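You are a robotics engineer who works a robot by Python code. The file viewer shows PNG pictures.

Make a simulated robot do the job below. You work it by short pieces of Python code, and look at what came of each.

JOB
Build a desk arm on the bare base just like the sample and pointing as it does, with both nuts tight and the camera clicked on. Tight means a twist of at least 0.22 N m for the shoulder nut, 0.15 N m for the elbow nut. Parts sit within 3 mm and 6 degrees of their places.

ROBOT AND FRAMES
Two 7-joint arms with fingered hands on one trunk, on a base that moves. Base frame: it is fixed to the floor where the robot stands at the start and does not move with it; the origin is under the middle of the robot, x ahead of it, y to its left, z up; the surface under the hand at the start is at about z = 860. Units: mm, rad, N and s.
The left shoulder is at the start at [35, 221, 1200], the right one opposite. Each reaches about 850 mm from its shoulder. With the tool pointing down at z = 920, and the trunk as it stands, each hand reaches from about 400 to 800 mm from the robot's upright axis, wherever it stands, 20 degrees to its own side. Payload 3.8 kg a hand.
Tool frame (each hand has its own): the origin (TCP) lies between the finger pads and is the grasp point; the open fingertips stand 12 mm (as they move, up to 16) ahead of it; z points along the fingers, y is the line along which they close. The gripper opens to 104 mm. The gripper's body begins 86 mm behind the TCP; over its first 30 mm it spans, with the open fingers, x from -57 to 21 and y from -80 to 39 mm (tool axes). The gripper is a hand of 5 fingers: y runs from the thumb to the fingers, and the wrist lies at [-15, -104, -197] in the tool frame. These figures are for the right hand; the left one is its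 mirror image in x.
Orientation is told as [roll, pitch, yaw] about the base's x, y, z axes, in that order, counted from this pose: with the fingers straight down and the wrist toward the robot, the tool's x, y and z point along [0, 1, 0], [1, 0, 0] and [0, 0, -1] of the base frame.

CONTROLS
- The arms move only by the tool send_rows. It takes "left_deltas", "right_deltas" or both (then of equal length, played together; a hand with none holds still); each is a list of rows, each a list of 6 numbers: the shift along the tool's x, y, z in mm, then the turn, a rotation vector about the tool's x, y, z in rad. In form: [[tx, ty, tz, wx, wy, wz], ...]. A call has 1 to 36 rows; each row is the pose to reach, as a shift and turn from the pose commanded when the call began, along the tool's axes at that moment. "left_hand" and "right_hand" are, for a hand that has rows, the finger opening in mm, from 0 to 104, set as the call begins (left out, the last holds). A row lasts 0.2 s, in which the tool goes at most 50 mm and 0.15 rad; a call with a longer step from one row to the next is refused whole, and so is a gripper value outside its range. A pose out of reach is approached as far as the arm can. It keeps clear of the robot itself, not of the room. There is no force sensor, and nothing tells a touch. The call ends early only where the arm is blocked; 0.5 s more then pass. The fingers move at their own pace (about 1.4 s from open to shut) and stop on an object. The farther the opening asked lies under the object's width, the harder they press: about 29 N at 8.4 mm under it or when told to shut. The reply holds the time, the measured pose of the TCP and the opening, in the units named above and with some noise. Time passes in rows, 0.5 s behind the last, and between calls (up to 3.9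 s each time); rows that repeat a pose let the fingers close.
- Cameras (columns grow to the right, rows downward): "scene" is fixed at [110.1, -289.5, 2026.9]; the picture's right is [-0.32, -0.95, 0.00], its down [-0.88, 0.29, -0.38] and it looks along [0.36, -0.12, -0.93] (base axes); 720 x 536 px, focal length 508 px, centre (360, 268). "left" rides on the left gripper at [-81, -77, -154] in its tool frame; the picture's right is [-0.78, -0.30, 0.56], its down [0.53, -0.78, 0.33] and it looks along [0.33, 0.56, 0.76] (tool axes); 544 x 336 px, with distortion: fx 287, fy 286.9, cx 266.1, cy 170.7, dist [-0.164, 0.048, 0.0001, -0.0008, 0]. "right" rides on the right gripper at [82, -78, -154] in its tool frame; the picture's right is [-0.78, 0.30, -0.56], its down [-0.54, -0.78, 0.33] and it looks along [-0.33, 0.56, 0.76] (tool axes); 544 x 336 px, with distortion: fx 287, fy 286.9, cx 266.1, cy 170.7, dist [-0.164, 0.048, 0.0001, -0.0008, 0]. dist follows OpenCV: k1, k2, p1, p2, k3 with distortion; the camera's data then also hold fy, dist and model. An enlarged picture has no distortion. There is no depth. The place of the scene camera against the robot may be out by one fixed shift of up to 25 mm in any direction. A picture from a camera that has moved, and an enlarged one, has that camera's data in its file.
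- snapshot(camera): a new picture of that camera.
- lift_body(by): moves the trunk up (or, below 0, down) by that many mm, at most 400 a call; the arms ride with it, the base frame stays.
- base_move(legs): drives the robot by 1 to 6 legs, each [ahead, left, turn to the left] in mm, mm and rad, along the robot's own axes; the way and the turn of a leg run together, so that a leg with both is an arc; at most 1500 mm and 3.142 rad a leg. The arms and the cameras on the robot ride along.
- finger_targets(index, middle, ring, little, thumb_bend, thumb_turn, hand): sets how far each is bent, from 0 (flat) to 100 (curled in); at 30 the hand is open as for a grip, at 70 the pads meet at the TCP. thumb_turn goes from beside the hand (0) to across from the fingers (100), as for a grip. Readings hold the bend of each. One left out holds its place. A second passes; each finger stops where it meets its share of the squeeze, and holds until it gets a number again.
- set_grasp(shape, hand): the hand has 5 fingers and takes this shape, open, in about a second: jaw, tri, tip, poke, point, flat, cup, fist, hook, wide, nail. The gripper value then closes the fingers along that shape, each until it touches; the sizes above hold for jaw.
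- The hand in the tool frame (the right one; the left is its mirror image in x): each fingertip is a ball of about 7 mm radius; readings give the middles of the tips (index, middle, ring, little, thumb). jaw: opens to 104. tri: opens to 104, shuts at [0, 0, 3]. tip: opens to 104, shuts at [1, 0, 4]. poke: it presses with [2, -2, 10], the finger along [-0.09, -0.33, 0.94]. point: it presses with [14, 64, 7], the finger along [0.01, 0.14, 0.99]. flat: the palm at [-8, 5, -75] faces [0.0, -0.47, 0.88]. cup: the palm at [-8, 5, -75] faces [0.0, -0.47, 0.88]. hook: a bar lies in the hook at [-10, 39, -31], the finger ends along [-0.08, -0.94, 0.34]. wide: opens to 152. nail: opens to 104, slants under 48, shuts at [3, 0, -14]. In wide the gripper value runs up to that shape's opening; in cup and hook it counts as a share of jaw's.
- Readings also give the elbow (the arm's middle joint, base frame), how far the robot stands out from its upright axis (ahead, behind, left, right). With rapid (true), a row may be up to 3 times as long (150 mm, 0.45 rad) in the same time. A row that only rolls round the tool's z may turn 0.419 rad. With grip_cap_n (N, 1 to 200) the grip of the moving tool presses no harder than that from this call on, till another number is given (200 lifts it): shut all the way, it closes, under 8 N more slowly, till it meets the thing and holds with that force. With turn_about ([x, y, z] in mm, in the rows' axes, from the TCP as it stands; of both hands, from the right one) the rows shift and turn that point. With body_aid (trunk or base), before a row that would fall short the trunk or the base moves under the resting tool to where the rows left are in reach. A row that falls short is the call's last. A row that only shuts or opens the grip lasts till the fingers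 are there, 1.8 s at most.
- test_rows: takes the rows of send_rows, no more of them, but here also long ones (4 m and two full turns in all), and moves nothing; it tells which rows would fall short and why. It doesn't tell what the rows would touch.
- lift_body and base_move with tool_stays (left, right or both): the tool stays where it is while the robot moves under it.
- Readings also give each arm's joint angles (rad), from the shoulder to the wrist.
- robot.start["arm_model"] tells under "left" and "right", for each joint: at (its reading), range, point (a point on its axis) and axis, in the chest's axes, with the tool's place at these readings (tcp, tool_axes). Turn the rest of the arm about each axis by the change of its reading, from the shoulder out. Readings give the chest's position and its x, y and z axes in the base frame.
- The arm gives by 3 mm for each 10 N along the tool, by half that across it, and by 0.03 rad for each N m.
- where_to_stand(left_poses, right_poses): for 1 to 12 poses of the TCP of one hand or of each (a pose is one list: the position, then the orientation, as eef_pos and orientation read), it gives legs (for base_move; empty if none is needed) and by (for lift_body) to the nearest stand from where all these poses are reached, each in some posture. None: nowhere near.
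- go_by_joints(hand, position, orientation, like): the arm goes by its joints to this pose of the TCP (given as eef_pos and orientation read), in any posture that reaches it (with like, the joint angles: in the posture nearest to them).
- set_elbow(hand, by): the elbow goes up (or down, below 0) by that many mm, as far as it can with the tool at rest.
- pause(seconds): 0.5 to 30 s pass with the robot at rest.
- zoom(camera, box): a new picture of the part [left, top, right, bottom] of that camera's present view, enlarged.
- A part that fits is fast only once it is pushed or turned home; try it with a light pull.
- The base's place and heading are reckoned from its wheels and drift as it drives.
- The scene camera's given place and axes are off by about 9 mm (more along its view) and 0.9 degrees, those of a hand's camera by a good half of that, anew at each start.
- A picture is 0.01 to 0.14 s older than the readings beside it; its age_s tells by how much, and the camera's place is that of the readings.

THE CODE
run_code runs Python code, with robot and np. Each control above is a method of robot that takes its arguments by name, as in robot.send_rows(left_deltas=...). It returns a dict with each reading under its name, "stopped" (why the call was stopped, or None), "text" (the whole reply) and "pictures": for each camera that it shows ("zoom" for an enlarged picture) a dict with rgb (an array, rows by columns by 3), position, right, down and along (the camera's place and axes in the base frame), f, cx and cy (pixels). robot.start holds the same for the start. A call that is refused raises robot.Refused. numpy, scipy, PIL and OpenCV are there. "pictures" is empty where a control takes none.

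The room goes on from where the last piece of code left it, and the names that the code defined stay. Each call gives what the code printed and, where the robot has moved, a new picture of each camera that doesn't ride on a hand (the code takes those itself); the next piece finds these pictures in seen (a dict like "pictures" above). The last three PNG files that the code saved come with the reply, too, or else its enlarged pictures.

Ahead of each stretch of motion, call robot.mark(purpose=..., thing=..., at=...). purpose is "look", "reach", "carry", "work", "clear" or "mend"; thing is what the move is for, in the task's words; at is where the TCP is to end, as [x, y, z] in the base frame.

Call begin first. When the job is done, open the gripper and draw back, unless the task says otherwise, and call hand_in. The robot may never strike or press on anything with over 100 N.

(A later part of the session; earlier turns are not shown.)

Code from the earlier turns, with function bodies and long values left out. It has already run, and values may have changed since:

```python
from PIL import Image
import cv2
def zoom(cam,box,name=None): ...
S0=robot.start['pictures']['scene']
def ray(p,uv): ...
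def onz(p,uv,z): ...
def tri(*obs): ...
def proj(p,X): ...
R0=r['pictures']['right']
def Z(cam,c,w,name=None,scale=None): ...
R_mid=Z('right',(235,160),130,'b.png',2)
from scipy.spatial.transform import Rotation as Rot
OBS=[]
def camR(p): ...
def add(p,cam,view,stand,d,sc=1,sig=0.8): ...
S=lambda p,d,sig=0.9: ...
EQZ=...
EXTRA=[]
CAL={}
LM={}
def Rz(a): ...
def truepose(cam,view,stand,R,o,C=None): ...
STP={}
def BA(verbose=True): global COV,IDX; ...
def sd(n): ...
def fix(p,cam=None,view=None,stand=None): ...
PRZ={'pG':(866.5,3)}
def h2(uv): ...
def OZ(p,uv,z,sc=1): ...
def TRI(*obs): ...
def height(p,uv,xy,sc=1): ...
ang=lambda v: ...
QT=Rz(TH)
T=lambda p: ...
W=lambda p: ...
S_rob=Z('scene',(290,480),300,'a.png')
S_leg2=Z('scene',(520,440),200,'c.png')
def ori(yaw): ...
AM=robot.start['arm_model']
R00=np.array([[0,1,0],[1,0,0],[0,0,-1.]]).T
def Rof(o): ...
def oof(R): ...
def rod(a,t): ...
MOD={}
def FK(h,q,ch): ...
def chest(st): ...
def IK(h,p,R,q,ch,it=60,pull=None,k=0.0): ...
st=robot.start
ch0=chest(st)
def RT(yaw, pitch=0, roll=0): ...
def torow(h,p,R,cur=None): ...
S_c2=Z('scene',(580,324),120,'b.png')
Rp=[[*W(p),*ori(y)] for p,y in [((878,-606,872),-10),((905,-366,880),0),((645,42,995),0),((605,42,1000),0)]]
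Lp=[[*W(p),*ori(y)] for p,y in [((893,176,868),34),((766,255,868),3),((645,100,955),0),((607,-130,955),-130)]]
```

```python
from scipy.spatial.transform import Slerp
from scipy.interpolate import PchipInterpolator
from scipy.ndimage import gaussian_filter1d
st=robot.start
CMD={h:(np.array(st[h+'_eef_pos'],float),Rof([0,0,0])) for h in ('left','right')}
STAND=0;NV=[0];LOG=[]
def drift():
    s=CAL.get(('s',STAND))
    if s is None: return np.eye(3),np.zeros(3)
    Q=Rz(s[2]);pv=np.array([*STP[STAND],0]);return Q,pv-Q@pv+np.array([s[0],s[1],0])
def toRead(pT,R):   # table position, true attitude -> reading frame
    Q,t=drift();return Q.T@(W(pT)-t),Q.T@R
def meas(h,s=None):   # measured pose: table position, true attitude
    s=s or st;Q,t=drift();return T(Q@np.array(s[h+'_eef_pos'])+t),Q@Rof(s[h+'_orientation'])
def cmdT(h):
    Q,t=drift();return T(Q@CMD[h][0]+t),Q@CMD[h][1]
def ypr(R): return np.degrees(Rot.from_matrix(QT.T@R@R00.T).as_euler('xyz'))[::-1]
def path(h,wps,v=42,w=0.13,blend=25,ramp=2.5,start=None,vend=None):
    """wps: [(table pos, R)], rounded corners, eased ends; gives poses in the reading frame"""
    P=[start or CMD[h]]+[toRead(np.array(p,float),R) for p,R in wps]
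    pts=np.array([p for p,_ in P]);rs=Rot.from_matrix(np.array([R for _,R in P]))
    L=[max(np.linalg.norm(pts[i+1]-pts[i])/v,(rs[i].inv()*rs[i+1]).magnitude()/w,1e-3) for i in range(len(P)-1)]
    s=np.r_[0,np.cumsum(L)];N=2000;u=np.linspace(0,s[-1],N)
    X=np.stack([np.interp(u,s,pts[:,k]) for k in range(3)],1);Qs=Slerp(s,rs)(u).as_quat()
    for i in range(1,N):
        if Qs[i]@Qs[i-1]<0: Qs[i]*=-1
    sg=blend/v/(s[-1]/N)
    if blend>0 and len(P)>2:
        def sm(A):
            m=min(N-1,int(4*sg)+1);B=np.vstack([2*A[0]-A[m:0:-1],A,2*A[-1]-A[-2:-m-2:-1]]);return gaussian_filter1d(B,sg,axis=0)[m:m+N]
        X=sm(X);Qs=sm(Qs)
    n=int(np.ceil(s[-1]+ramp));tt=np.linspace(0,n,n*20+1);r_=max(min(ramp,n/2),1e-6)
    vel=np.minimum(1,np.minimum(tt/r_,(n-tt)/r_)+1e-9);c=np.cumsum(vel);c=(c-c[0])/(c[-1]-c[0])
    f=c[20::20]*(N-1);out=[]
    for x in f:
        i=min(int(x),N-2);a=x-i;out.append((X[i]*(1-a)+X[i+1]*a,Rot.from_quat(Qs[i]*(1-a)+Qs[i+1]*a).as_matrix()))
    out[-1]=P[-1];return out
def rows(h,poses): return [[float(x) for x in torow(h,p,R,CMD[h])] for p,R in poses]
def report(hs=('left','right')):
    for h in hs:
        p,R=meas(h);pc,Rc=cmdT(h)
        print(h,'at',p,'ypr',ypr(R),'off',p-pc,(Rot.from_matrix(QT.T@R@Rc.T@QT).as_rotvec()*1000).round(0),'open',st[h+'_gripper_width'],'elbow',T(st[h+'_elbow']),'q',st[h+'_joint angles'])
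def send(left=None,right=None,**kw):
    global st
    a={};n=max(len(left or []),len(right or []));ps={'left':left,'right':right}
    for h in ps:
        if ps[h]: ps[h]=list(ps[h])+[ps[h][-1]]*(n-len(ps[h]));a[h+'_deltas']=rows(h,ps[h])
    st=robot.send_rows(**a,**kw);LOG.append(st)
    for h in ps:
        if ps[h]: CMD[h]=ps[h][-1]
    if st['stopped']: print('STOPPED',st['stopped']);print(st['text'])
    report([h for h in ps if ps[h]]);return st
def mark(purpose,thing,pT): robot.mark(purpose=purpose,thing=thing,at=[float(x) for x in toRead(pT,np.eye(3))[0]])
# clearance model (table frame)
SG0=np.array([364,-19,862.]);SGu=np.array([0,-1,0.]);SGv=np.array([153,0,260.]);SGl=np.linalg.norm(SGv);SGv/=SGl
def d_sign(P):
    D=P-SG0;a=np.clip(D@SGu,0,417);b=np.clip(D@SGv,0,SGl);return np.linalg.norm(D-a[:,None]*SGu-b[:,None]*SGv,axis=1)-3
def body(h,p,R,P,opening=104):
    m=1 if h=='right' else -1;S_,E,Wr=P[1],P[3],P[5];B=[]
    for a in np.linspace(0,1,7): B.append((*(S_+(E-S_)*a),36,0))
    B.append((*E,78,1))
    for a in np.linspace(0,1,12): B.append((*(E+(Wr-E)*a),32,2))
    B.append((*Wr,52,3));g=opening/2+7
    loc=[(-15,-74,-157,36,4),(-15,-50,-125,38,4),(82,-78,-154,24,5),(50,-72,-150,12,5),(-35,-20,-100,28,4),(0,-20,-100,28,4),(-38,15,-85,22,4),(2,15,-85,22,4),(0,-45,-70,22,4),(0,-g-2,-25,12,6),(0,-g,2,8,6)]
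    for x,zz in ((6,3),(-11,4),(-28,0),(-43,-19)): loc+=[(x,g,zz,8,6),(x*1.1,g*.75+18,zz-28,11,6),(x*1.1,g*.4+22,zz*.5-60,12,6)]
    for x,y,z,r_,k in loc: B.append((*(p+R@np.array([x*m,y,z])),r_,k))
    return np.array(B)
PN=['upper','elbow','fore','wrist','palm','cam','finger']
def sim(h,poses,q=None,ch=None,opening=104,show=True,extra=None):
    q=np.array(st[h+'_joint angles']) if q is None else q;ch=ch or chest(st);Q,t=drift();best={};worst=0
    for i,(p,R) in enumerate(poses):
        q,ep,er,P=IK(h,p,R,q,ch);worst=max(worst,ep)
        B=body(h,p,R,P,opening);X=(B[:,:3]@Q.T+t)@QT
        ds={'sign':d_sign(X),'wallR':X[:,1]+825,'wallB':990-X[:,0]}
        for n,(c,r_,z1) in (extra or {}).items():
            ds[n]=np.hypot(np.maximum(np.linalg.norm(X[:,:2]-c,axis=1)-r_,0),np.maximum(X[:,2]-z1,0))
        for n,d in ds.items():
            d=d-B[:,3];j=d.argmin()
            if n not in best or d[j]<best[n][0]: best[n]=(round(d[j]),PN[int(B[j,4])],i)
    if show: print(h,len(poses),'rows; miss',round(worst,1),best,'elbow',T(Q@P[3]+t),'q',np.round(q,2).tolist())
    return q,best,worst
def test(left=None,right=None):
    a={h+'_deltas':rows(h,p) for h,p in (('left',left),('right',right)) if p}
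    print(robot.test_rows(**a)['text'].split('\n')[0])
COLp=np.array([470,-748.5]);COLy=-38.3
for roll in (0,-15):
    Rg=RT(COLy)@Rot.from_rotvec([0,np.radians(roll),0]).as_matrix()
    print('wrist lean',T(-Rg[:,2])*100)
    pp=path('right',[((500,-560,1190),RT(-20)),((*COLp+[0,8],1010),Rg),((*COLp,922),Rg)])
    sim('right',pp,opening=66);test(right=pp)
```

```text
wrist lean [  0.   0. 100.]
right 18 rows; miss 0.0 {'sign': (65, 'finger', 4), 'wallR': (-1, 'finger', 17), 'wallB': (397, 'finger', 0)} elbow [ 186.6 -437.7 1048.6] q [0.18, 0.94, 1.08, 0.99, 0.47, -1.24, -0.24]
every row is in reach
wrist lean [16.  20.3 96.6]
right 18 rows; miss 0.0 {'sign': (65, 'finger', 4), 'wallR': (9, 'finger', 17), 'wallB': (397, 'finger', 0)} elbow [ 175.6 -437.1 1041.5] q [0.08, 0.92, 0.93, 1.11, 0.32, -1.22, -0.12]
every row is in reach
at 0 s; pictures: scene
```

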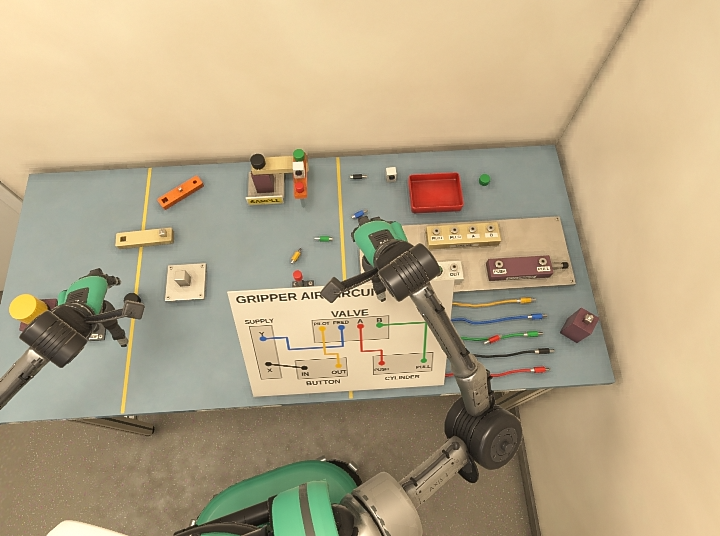

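```python
mark('reach','column',(470,-748,922))
st=robot.set_grasp(shape='tri',hand='right')
print(st['text'])
def snap(h,name=None):
    p=robot.snapshot(camera=h)['pictures'][h];tag(p,h)
    if name: Image.fromarray(p['rgb']).resize((1088,672),Image.BICUBIC).save(name)
    return p
def tag(p,h):
    p.update(cam=h,view='S' if h=='scene' else h[0].upper()+str(st['time_s']),stand=0 if h=='scene' else STAND,st=st);return p
def ZZ(h,pT,w,name=None,off=(0,0)):
    p=tag(robot.snapshot(camera=h)['pictures'][h],h);c=proj(fix(p),W(pT))[0]+off
    return tag(Z(h,c,w,name),h)
def draw(p,name,lines=(),pts=(),circ=(),sc=None,col=(0,255,255)):
    sc=sc or (1 if p['cam']=='scene' else 2);im=np.array(Image.fromarray(p['rgb']).resize((int(p['rgb'].shape[1]*sc),int(p['rgb'].shape[0]*sc)),Image.BICUBIC));f=fix(p)
    pr=lambda X:(((proj(f,np.array(X)@QT.T)+0.5)*sc-0.5)*16).round().astype(np.int32)
    for l in lines: cv2.polylines(im,[pr(l)],False,col,1,cv2.LINE_AA,4)
    for x in pts: cv2.circle(im,tuple(pr([x])[0].tolist()),32,(255,0,255),-1,cv2.LINE_AA,4)
    for x,r_ in circ:
        d=W(x)-f['position'];d/=np.linalg.norm(d);a=np.cross(d,[0.3,0.1,1]);a/=np.linalg.norm(a);b=np.cross(d,a)
        cv2.polylines(im,[pr([x+T(a*np.cos(t)+b*np.sin(t))*r_ for t in np.linspace(0,6.284,40)])],False,(255,0,0),1,cv2.LINE_AA,4)
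    Image.fromarray(im).save(name)
def tips(h,s=None):
    p,R=meas(h,s);return [p+T(R@np.array(t)) for t in (s or st)[h+'_fingertips']]
R1=snap('right');draw(R1,'a.png',circ=[(t,7) for t in tips('right')])
z=ZZ('right',tips('right')[1],120);draw(z,'b.png',circ=[(t,7) for t in tips('right')])
z=ZZ('left',tips('left')[1],120);draw(z,'c.png',circ=[(t,7) for t in tips('left')])
```

```text
time_s: 0.9
left_eef_pos: [519.4, 34.1, 1128.6]
left_orientation: [-0.001, -0.001, -0.001]
left_gripper_width: 103.6
left_shape: jaw
left_bend: [30.0, 30.0, 30.0, 30.0, 30.0, 97.0]
left_fingertips: [[-6.7, 58.2, 2.4], [11.3, 59.1, 3.8], [28.3, 59.7, 0.2], [43.0, 56.7, -19.2], [0.1, -59.2, 2.6]]
left_joint angles: [1.515, 0.443, -1.042, 1.792, 0.899, -1.805, 1.075]
left_elbow: [310.5, 324.5, 1175.7]
right_eef_pos: [427.9, -414.2, 1196.7]
right_orientation: [0.0, -0.001, 0.0]
right_gripper_width: 101.8
right_shape: tri
right_bend: [31.0, 30.0, 92.0, 92.0, 30.0, 97.0]
right_fingertips: [[8.8, 58.1, 3.1], [-9.0, 58.4, 4.0], [-25.7, -6.9, -50.3], [-35.9, -9.3, -56.6], [-0.2, -58.4, 2.0]]
right_joint angles: [0.777, 1.237, 0.101, 1.92, 1.3, -1.815, 0.305]
right_elbow: [117.8, -496.9, 1146.5]
trunk travel left (down, up): [-275.0, 181.0]
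robot x, y, heading: [-3.3, -0.4, -0.004]
stands out: [594.0, 320.0, 395.0, 569.0]
chest position: [-5.4, -0.3, 1202.4]
chest axes: [[0.9961, 0.0, -0.0879], [0.0, 1.0, 0.0001], [0.0879, -0.0001, 0.9961]]
at 1 s; pictures: scene, a.png, b.png, c.png
```

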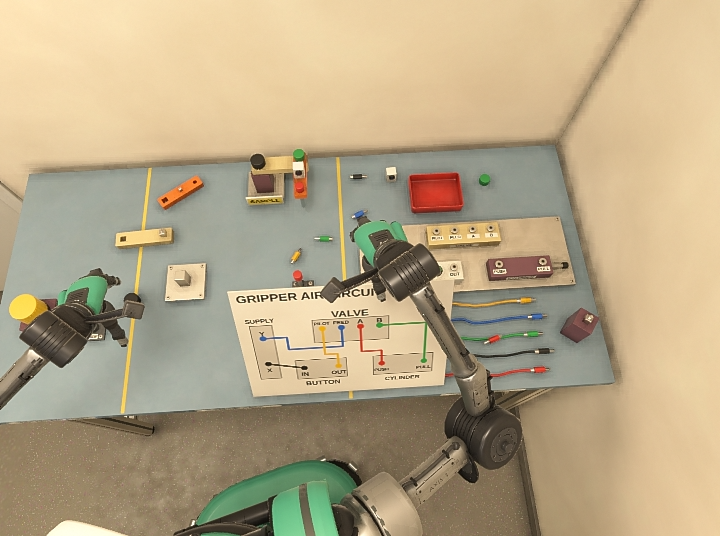

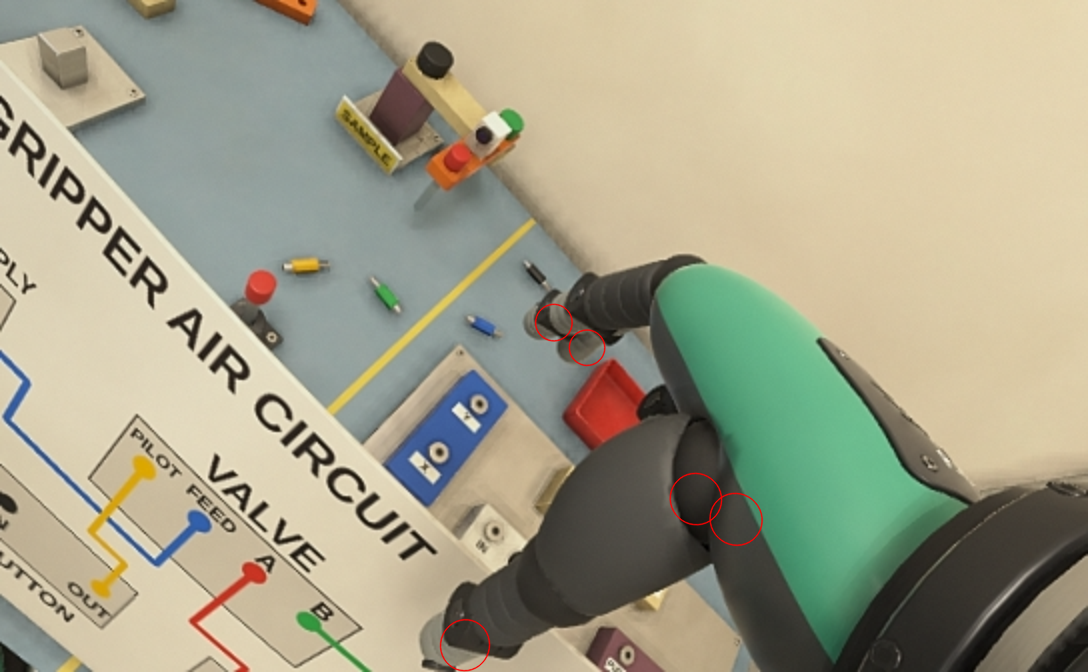

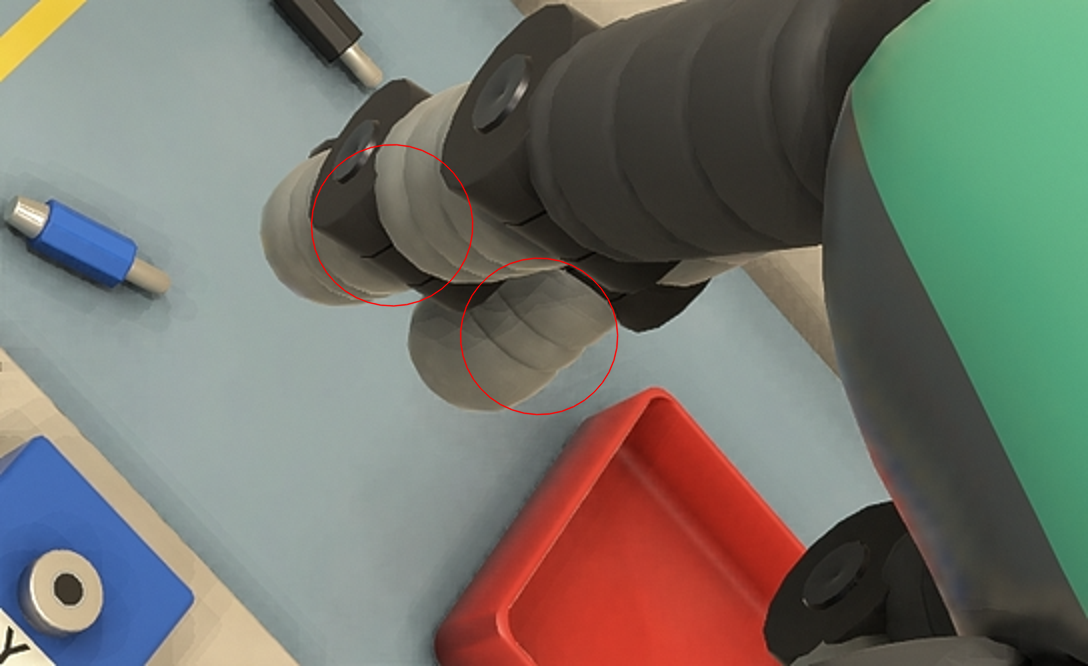

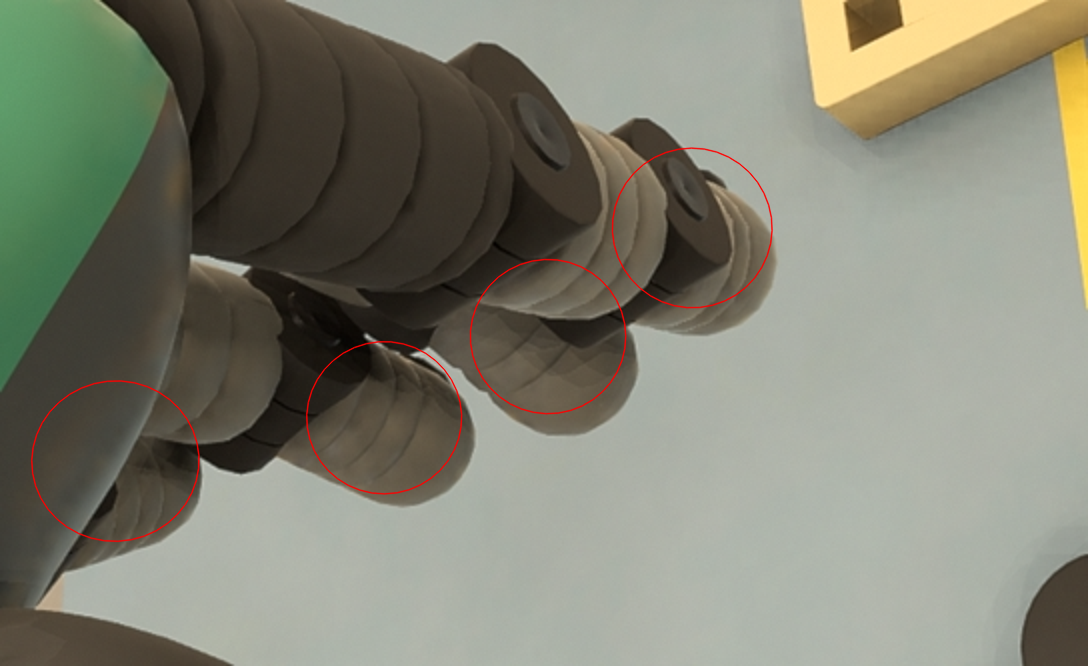

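```python
Rt1=ZZ('right',tips('right')[1],120);Lt1=ZZ('left',tips('left')[1],120)
Rt2=ZZ('right',tips('right')[4],100);draw(Rt2,'a.png',circ=[(tips('right')[4],7)])
Lt2=ZZ('left',tips('left')[4],100);draw(Lt2,'b.png',circ=[(tips('left')[4],7)])
```

```text
at 1 s; pictures: a.png, b.png
```

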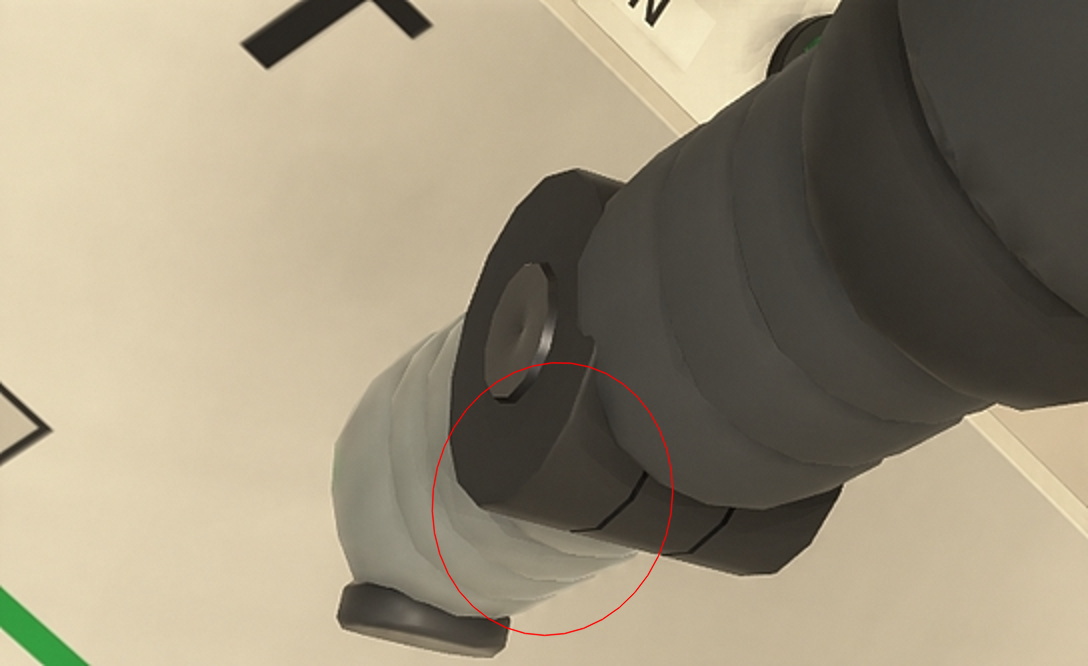

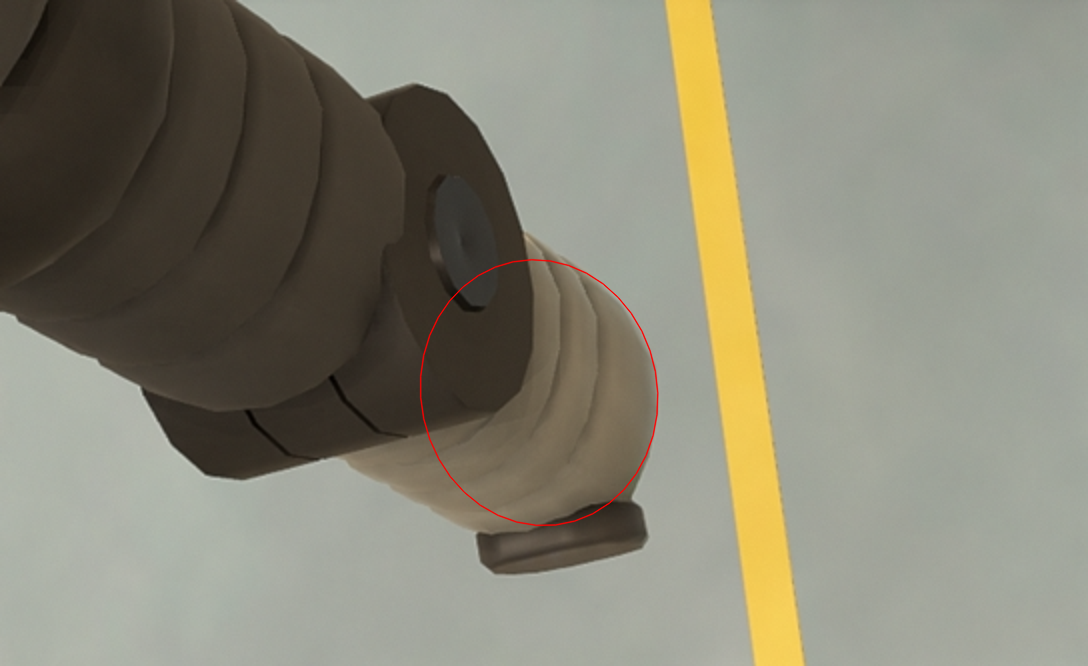

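```python
def addtip(p,h,k,uv,sig):
    s=p['st'];X=np.array(s[h+'_eef_pos'])+Rof(s[h+'_orientation'])@np.array(s[h+'_fingertips'][k])
    o,d=ray(p,h2(uv));R=camR(p);c=R.T@d;xy=c[:2]/c[2];Xc=R.T@(X-o)
    def f(L,C):
        c=C[('c',h)];y=Rot.from_rotvec(c[3:]).as_matrix().T@(Xc-c[:3]);return (y[:2]/y[2]-xy)*y[2]/sig
    EXTRA.append(f)
addtip(Rt1,'right',0,(338,229),.6);addtip(Rt1,'right',1,(484,336),.6);addtip(Rt2,'right',4,(460,477),1.0)
addtip(Lt1,'left',0,(699,258),.6);addtip(Lt1,'left',1,(561,360),.6);addtip(Lt1,'left',2,(401,432),.6);addtip(Lt2,'left',4,(528,388),1.0)
np.set_printoptions(precision=4);BA();np.set_printoptions(precision=1)
print('base',T((LM['bFL']+LM['bFR']+LM['bNL']+LM['bNR'])/4),ang(LM['bFL']+LM['bFR']-LM['bNL']-LM['bNR']))
ztab=LM['lineL'][2];print('table',ztab,LM['pG'][2])
cs=[T(OZ(S_c2,uv,ztab+78)) for uv in [(367,172),(477,235),(426,332),(317,266)]];print(cs,np.mean(cs,0))
print([T(OZ(S_c2,uv,ztab)) for uv in [(238,324),(342,386)]])
for uv in [(556,145),(613,383)]: print(uv,T(OZ(S0,uv,ztab)))
SHAPE={'left':'jaw','right':'tri'}
def body(h,p,R,P,opening=104):
    m=1 if h=='right' else -1;S_,E,Wr=P[1],P[3],P[5];B=[]
    for a in np.linspace(0,1,7): B.append((*(S_+(E-S_)*a),36,0))
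    B.append((*E,78,1))
    for a in np.linspace(0,1,12): B.append((*(E+(Wr-E)*a),32,2))
    B.append((*Wr,52,3));g=opening/2+7
    loc=[(-15,-74,-157,36,4),(-15,-50,-125,38,4),(82,-78,-154,24,5),(50,-72,-150,12,5),(-35,-20,-100,26,4),(0,-20,-100,26,4),(-38,15,-85,22,4),(2,15,-85,22,4),(0,-45,-70,22,4),(0,-g-2,-25,12,6),(0,-g,2,8,6)]
    for x,zz in (((6,3),(-11,4),(-28,0),(-43,-19)) if SHAPE[h]=='jaw' else ((9,3),(-9,4))): loc+=[(x,g,zz,8,6),(x*1.1,g*.75+18,zz-28,11,6),(x*1.1,g*.4+22,zz*.5-60,12,6)]
    if SHAPE[h]!='jaw': loc+=[(-28,25,-38,11,6),(-43,18,-48,11,6)]
    for x,y,z,r_,k in loc: B.append((*(p+R@np.array([x*m,y,z])),r_,k))
    return np.array(B)
COLp=np.mean(cs,0)[:2];Rg=RT(COLy)
pp=path('right',[((500,-560,1180),RT(-15)),((*COLp+[-5,25],1010),Rg)]);sim('right',pp,opening=70)
sim('right',path('right',[((500,-560,1180),RT(-15)),((*COLp+[-5,25],1010),Rg),((*COLp,922),Rg)]),opening=70)
```

```text
rms 0.49 bad []
('c', 'scene') [ 0.4235  7.5422 21.7328  0.0068 -0.0004  0.0111] +- [3.4141 4.5564 3.1908 0.0047 0.0034 0.0027]
('c', 'left') [ 1.2013 -0.2512 -5.5524  0.0085  0.0077 -0.0046] +- [0.9516 1.1464 1.3799 0.0048 0.0039 0.0033]
('c', 'right') [ 7.6701 -3.3305 -3.2864  0.0117 -0.0019 -0.0043] +- [0.8727 1.0615 1.4131 0.0043 0.0035 0.0026]
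base [646.7 146.8 870.7] -15.469883641900996
table 861.4802597063899 866.2513813712114
[array([ 503.5, -749.6,  939.5]), array([ 477.4, -783.9,  939.5]), array([ 442.8, -757. ,  939.5]), array([ 469.4, -723.6,  939.5])] [ 473.3 -753.5  939.5]
[array([ 469.2, -722.9,  861.5]), array([ 442.7, -757.4,  861.5])]
(556, 145) [ 985.9 -822.7  861.5]
(613, 383) [ 348.7 -816.9  861.5]
right 15 rows; miss 0.0 {'sign': (61, 'finger', 4), 'wallR': (35, 'palm', 14), 'wallB': (405, 'finger', 0)} elbow [ 187.  -447.4 1065.1] q [0.17, 1.0, 1.09, 1.16, 0.47, -1.46, -0.15]
right 18 rows; miss 0.0 {'sign': (61, 'finger', 4), 'wallR': (10, 'palm', 17), 'wallB': (405, 'finger', 0)} elbow [ 190.  -440.8 1055.8] q [0.19, 0.96, 1.06, 0.93, 0.48, -1.22, -0.24]
at 1 s; pictures: none, as the robot has not moved
```

```python
mark('reach','column',(*COLp,924))
pp=path('right',[((500,-560,1180),RT(-15)),((*COLp+[0,10],1000),Rg)])
send(right=pp,right_hand=70)
R2=snap('right','a.png')
R2c=ZZ('right',(*COLp,925),150,'b.png')
print(st['right_fingertips'],st['chest position'])
```

```text
right at [ 475.  -744.4 1000.6] ypr [-38.   -0.2  -0.1] off [ 1.7 -0.8  0.6] [-4. -2.  6.] open 72.2 elbow [ 190.  -454.9 1083.5] q [0.148, 1.056, 1.058, 1.044, 0.532, -1.381, -0.161]
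[[9.2, 41.5, 4.4], [-9.0, 42.7, 4.2], [-25.7, -7.0, -55.1], [-36.3, -8.3, -62.5], [-0.6, -43.3, 2.5]] [-5.6, -0.3, 1202.9]
at 5 s; pictures: scene, a.png, b.png
```

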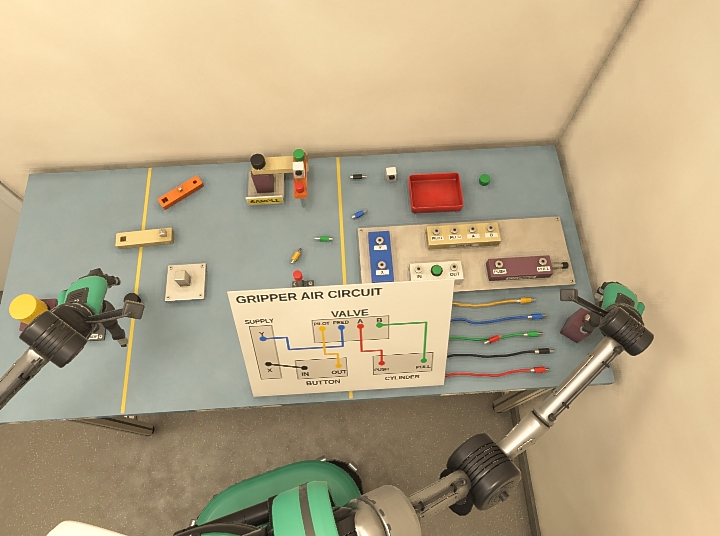

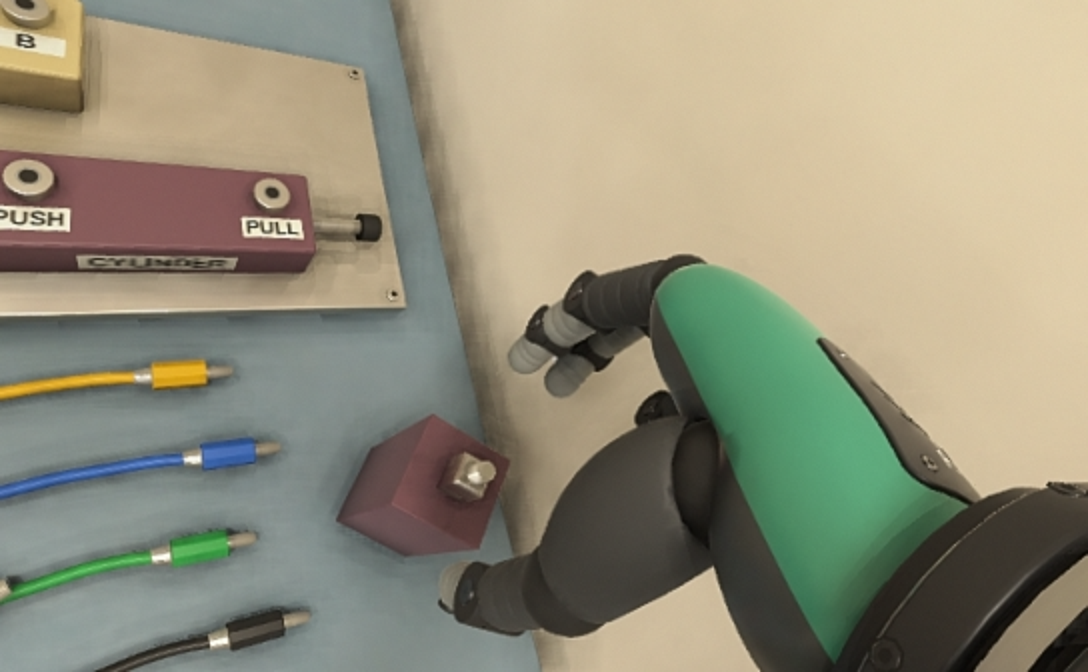

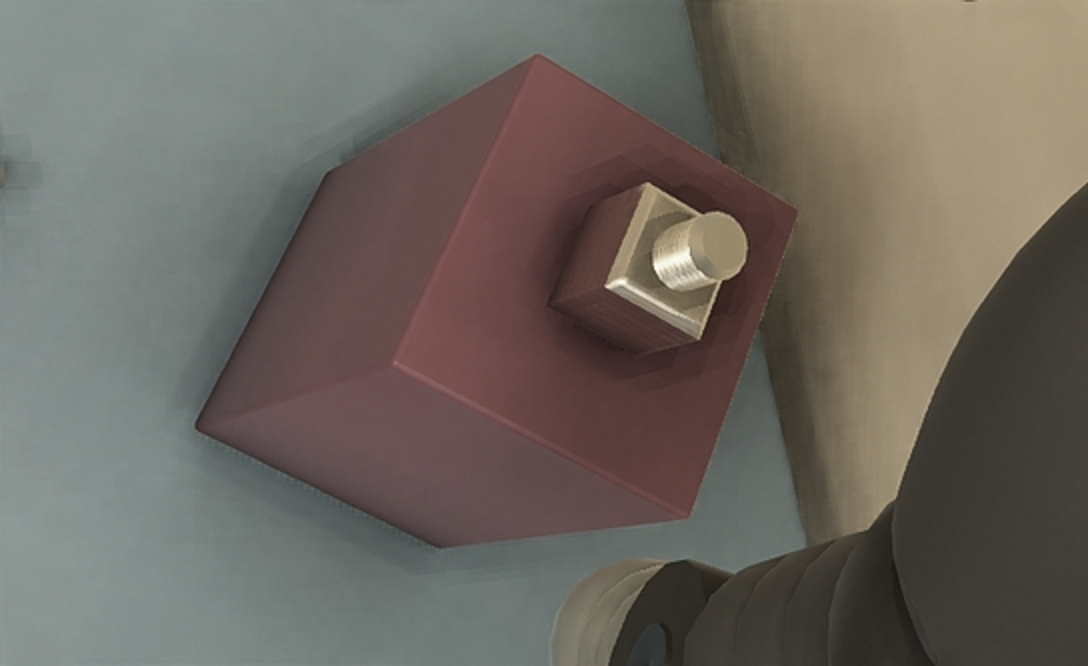

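```python
def darkspot(z,X,rad=2.0,search=5.0):
    f=fix(z);uv=proj(f,X)[0];dist=np.dot(X-f['position'],f['along']);k=z['f']/dist
    g=cv2.GaussianBlur(z['rgb'].astype(np.float32).mean(2),(0,0),0.6);H,Wd=g.shape
    dog=cv2.GaussianBlur(g,(0,0),rad*k*.6)-cv2.GaussianBlur(g,(0,0),rad*k*1.3)
    yy,xx=np.mgrid[:H,:Wd];m=np.hypot(xx-uv[0],yy-uv[1])<search*k
    if not m.any(): return None
    j=np.argmin(np.where(m,dog,1e9));y0,x0=divmod(j,Wd)
    for it in range(2):
        rr=np.hypot(xx-x0,yy-y0);lo=np.percentile(g[rr<max(1.5,rad*k*.5)],30);hi=np.percentile(g[(rr>rad*k*1.1)&(rr<rad*k*1.7)],50)
        if hi-lo<35 or lo>0.62*hi: return None
        w=np.clip(((lo*.3+hi*.7)-g)/((hi-lo)*.4),0,1)*(rr<rad*k*1.6)
        nn,lab=cv2.connectedComponents((w>0.05).astype(np.uint8));L=lab[int(round(y0)),int(round(x0))]
        if L==0: return None
        w*=lab==L;x0,y0=(w*xx).sum()/w.sum(),(w*yy).sum()/w.sum()
    if min(x0,y0,Wd-x0,H-y0)<rad*k*1.5: return None
    return (x0,y0),w.sum()/(k*k),np.hypot(x0-uv[0],y0-uv[1])/k
SPOT={n:1.8 for n in ['bFL','bFR','bNL','bNR','phs','newNR']}
def spots(h,names=None,search=5,sheet=None,commit=True):
    p=tag(robot.snapshot(camera=h)['pictures'][h],h);f=fix(p);H,Wd=p['rgb'].shape[:2];tiles=[];got=[]
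    for n in names or SPOT:
        X=LM[n];d=X-f['position']
        if d@f['along']<0.62*np.linalg.norm(d): continue
        c=proj(f,X)[0]
        if not(5<c[0]<Wd-5 and 5<c[1]<H-5): continue
        z=tag(Z(h,c,120 if h=='scene' else 90),h);r_=darkspot(z,X,SPOT[n],search)
        uv=r_[0] if r_ else proj(fix(z),X)[0]
        t=cv2.getRectSubPix(z['rgb'],(80,80),(float(uv[0]),float(uv[1])));t=cv2.resize(t,(160,160))
        if r_:
            cv2.circle(t,(80,80),2,(255,0,255),-1);got.append((n,round(r_[1],1),round(r_[2],1)))
            if commit:
                OBS[:]=[o for o in OBS if not(o['n']==n and o['view']==z['view'])]
                add(z,h,z['view'],z['stand'],{n:uv},1,0.4)
        cv2.putText(t,n,(2,14),0,.5,(0,255,255) if r_ else (255,0,0),1);tiles.append(t)
    if sheet and tiles:
        while len(tiles)%7: tiles.append(np.zeros_like(tiles[0]))
        Image.fromarray(np.vstack([np.hstack(tiles[i:i+7]) for i in range(0,len(tiles),7)])).save(sheet)
    print(h,got)
S1=seen['scene'];tag(S1,'scene')
for n,uv,z,r_ in [('mFR',(557.3,219.6),870,1.8),('mNR',(571.7,281.7),870,1.8),('mFL',(362.5,231),870,1.8),('PULL',(542.5,261),902,2.8),('PUSH',(499,263.5),902,2.8),('pB_',(490.7,228),900,2.8),('pA_',(472.5,229),900,2.8),('pX',(381.5,264.5),895,2.8),('pY_',(380,240.5),895,2.8),('pIN',(418.5,269.5),895,2.8)]:
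    LM[n]=OZ(S1,uv,z);SPOT[n]=r_
spots('scene',sheet='a.png',search=7)
spots('right',sheet='b.png',search=10)
```

```text
scene [('bFL', np.float64(8.9), np.float64(0.2)), ('bFR', np.float64(9.3), np.float64(0.3)), ('bNL', np.float64(9.6), np.float64(0.3)), ('bNR', np.float64(9.4), np.float64(0.2)), ('phs', np.float64(9.4), np.float64(0.3)), ('newNR', np.float64(9.7), np.float64(0.6)), ('mFR', np.float64(8.7), np.float64(2.3)), ('mNR', np.float64(9.1), np.float64(2.4)), ('mFL', np.float64(8.7), np.float64(4.2)), ('PULL', np.float64(34.3), np.float64(1.2)), ('PUSH', np.float64(34.7), np.float64(0.8)), ('pB_', np.float64(33.8), np.float64(1.1)), ('pA_', np.float64(33.8), np.float64(1.0)), ('pX', np.float64(35.6), np.float64(0.8)), ('pY_', np.float64(34.7), np.float64(1.2)), ('pIN', np.float64(35.7), np.float64(1.9))]
right [('mFR', np.float64(8.0), np.float64(3.8)), ('mNR', np.float64(8.9), np.float64(4.2)), ('PULL', np.float64(35.4), np.float64(2.5)), ('PUSH', np.float64(44.0), np.float64(1.8))]
at 5 s; pictures: a.png, b.png
```

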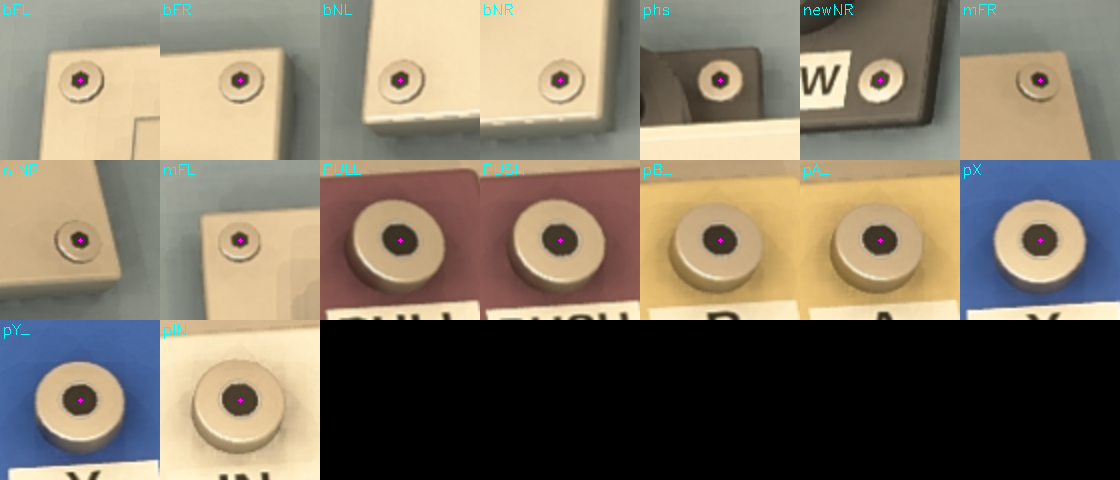

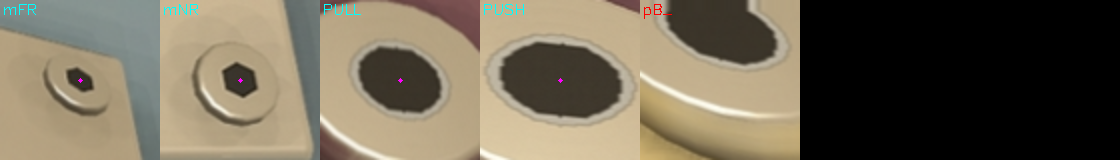

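```python
add(R_mid,'right','R0',0,dict(mFL=(514,470)),2,0.5)
add(R0,'right','R0',0,dict(pY_=(479,404),pX=(438,452),pIN=(493,531)),2,0.6)
S(S_c2,dict(k1=(367,172),k2=(477,235),k3=(426,332),k4=(317,266),k4b=(238,324),k3b=(342,386),kscrew=(427,229)),1.0)
add(R2c,'right',R2c['view'],0,dict(k1=(538,53),k2=(799,210),k3=(691,519),k4=(394,362),k4b=(194,428),k3b=(441,549),kscrew=(718,246)),2,1.2)
EQZ+=[(['k1','k2','k3','k4'],.2),(['k3b','k4b','lineL'],.7),(['mFL','mFR','mNR'],.2),(['PULL','PUSH'],.2),(['pX','pY_'],.2),(['pA_','pB_'],.2)]
PRZ.update(pA_=(900,8))
addtip(tag(R2,'right'),'right',0,(524.5,357),1.0);addtip(R2,'right',1,(562,380),1.0)
np.set_printoptions(precision=4);BA();np.set_printoptions(precision=1)
for n in ['k1','k2','k3','k4','k3b','k4b','kscrew','mFL','mFR','mNR','lineL','bFL','bFR','bNL','bNR','sNL']: print(n,T(LM[n]),sd(n))
K=[T(LM[n]) for n in ['k1','k2','k3','k4']];COLp=np.mean(K,0)[:2];COLy=ang(K[1]+K[2]-K[0]-K[3]) if 0 else ang(K[0]+K[1]-K[2]-K[3])
print(COLp,ang(K[0]+K[1]-K[2]-K[3]),ang(K[1]+K[2]-K[0]-K[3]),[np.linalg.norm(K[i]-K[i-1]) for i in range(4)])
print('peg', T(OZ(R2c,(548,305),K[0][2],2)),T(OZ(R2c,(638,354),K[0][2],2)), height(R2c,(603,287),OZ(R2c,(548,305),K[0][2],2),2))
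print('table edge',T(OZ(R2c,(687,0),LM['k4b'][2],2)),T(OZ(R2c,(806,540),LM['k4b'][2],2)))
```

```text
rms 0.46 bad []
('c', 'scene') [ 0.2697  8.7685 21.0578  0.0087  0.      0.0083] +- [2.3013 3.5634 1.3843 0.0033 0.0019 0.0011]
('c', 'left') [ 0.9594 -0.55   -5.3433  0.0072  0.0085 -0.0069] +- [0.7633 0.8504 1.286  0.0034 0.003  0.0021]
('c', 'right') [ 7.2084 -2.8456 -2.696   0.0144 -0.0003 -0.0068] +- [0.6771 0.6179 1.1212 0.0023 0.0026 0.0018]
k1 [ 506.3 -751.7  938.1] [0.6 1.3 1.9]
k2 [ 479.9 -786.   938.1] [0.6 1.4 1.9]
k3 [ 445.3 -759.5  938.1] [0.7 1.2 1.8]
k4 [ 472.1 -725.5  938. ] [0.6 1.1 1.9]
k3b [ 445.3 -759.2  860. ] [0.7 1.2 2. ]
k4b [ 471.9 -724.8  860. ] [0.7 1.1 2. ]
kscrew [ 475.8 -755.4  965.4] [0.6 1.7 2.6]
mFL [ 759.6 -281.4  868.7] [1.4 0.8 1.8]
mFR [ 763.  -777.3  868.7] [1.1 1.6 1.8]
mNR [ 594.1 -778.2  868.7] [0.7 1.3 1.8]
lineL [983.  268.3 860.1] [3.  1.4 2. ]
bFL [685.1 185.3 869.5] [1.9 1.1 2. ]
bFR [685.4 109.2 869.6] [1.7 0.9 2. ]
bNL [608.9 184.9 869.6] [1.6 1.1 2. ]
bNR [609.3 108.7 869.6] [1.5 0.9 2. ]
sNL [634.8 158.6 869.1] [1.7 1.  2.2]
[ 475.9 -755.7] -37.48198330776942 -127.87617224783907 [np.float64(43.13225921655682), np.float64(43.33584984965538), np.float64(43.592005429857686), np.float64(43.31609452972466)]
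peg [ 474.7 -746.2  938.1] [ 466.3 -757.1  938.1] (np.float64(953.1256495068792), np.float64(0.022162335123872))
table edge [ 527.2 -824.6  860. ] [ 429.3 -824.3  860. ]
at 5 s; pictures: none, as the robot has not moved
```

```python
def offs(h):
    p,R=meas(h);pc,Rc=cmdT(h);return p-pc,R@Rc.T
def comp(h,p,R,k=1.0):
    dp,dR=offs(h);return np.array(p,float)-k*dp,Rot.from_rotvec(-k*Rot.from_matrix(dR).as_rotvec()).as_matrix()@R
def hold(h,n=1): return [CMD[h]]*n
Rg=RT(-37.7)
pp=path('right',[comp('right',(*COLp,975),Rg),comp('right',(*COLp,921),Rg)],v=30,blend=10)
sim('right',pp,opening=70)
send(right=pp)
R3=snap('right','a.png')
```

```text
right 6 rows; miss 0.0 {'sign': (174, 'elbow', 5), 'wallR': (9, 'palm', 5), 'wallB': (460, 'finger', 5)} elbow [ 185.7 -445.6 1061.7] q [0.15, 0.99, 1.03, 0.91, 0.54, -1.2, -0.23]
right at [ 475.5 -755.3  920.4] ypr [-38.1   0.2   0.3] off [ 1.3 -0.5  0. ] [ 2. -2. -1.] open 72.2 elbow [ 190.3 -445.4 1063.9] q [0.164, 0.991, 1.026, 0.894, 0.536, -1.194, -0.232]
at 6 s; pictures: scene, a.png
```

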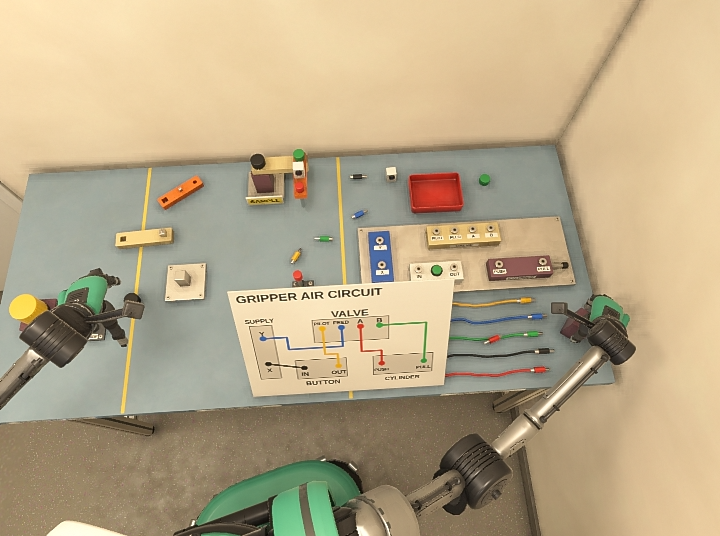

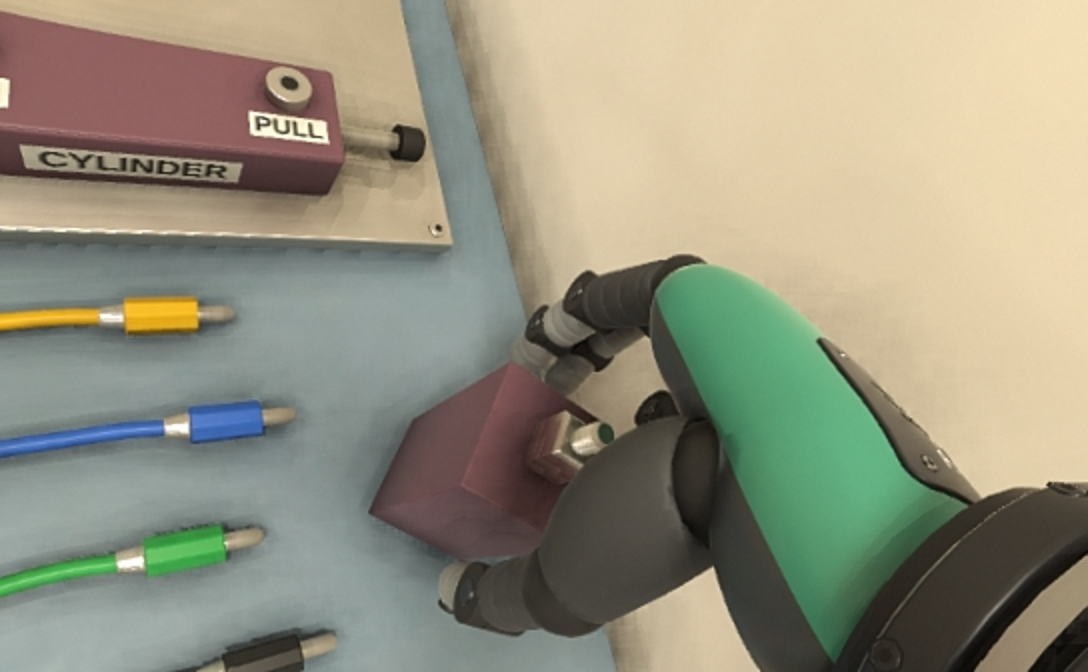

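```python
spots('right',['mNR','PULL'])
R3c=ZZ('right',(*COLp,910),150)
def boxl(c,R,sx,sy,z0,z1):
    """wire box: c table position of the part's origin, R its attitude in the table frame"""
    q=lambda x,y,z:np.array(c)+R@np.array([x,y,z]);x0,x1=sx;y0,y1=sy
    cs=[(x0,y0),(x1,y0),(x1,y1),(x0,y1)]
    return [[q(*c_,z) for c_ in cs+cs[:1]] for z in (z0,z1)]+[[q(*c_,z0),q(*c_,z1)] for c_ in cs]
def ring(c,R,r_,z,xy=(0,0)): return [np.array(c)+R@np.array([xy[0]+r_*np.cos(t),xy[1]+r_*np.sin(t),z]) for t in np.linspace(0,2*np.pi,49)]
def m_col(c,R): return boxl(c,R,(-21.7,21.7),(-21.7,21.7),0,78)+boxl(c,R,(-6.9,6.9),(-6.9,6.9),78,93.2)+[ring(c,R,4,105.3)]
draw(R3c,'a.png',m_col((*COLp,860),Rz(np.radians(-37.7))))
send(right=hold('right'),right_hand=30)
print(st['right_fingertips'],st['right_bend'])
R4c=ZZ('right',(*COLp,910),150)
draw(R4c,'b.png',m_col((*COLp,860),Rz(np.radians(-37.7))))
```

```text
right [('mNR', np.float64(8.4), np.float64(0.4)), ('PULL', np.float64(32.7), np.float64(0.5))]
right at [ 476.8 -755.4  919.4] ypr [-38.1   0.3   0.2] off [ 2.7 -0.5 -1. ] [ 2.  1. -1.] open 35.8 elbow [ 187.9 -447.3 1065.3] q [0.166, 0.993, 1.025, 0.89, 0.536, -1.192, -0.232]
[[8.9, 24.9, 4.6], [-9.8, 24.0, 3.8], [-25.2, -5.3, -65.1], [-37.4, -6.3, -69.3], [-0.1, -29.6, 2.4]] [57.0, 57.0, 100.0, 100.0, 55.0, 100.0]
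at 9 s; pictures: scene, a.png, b.png
```

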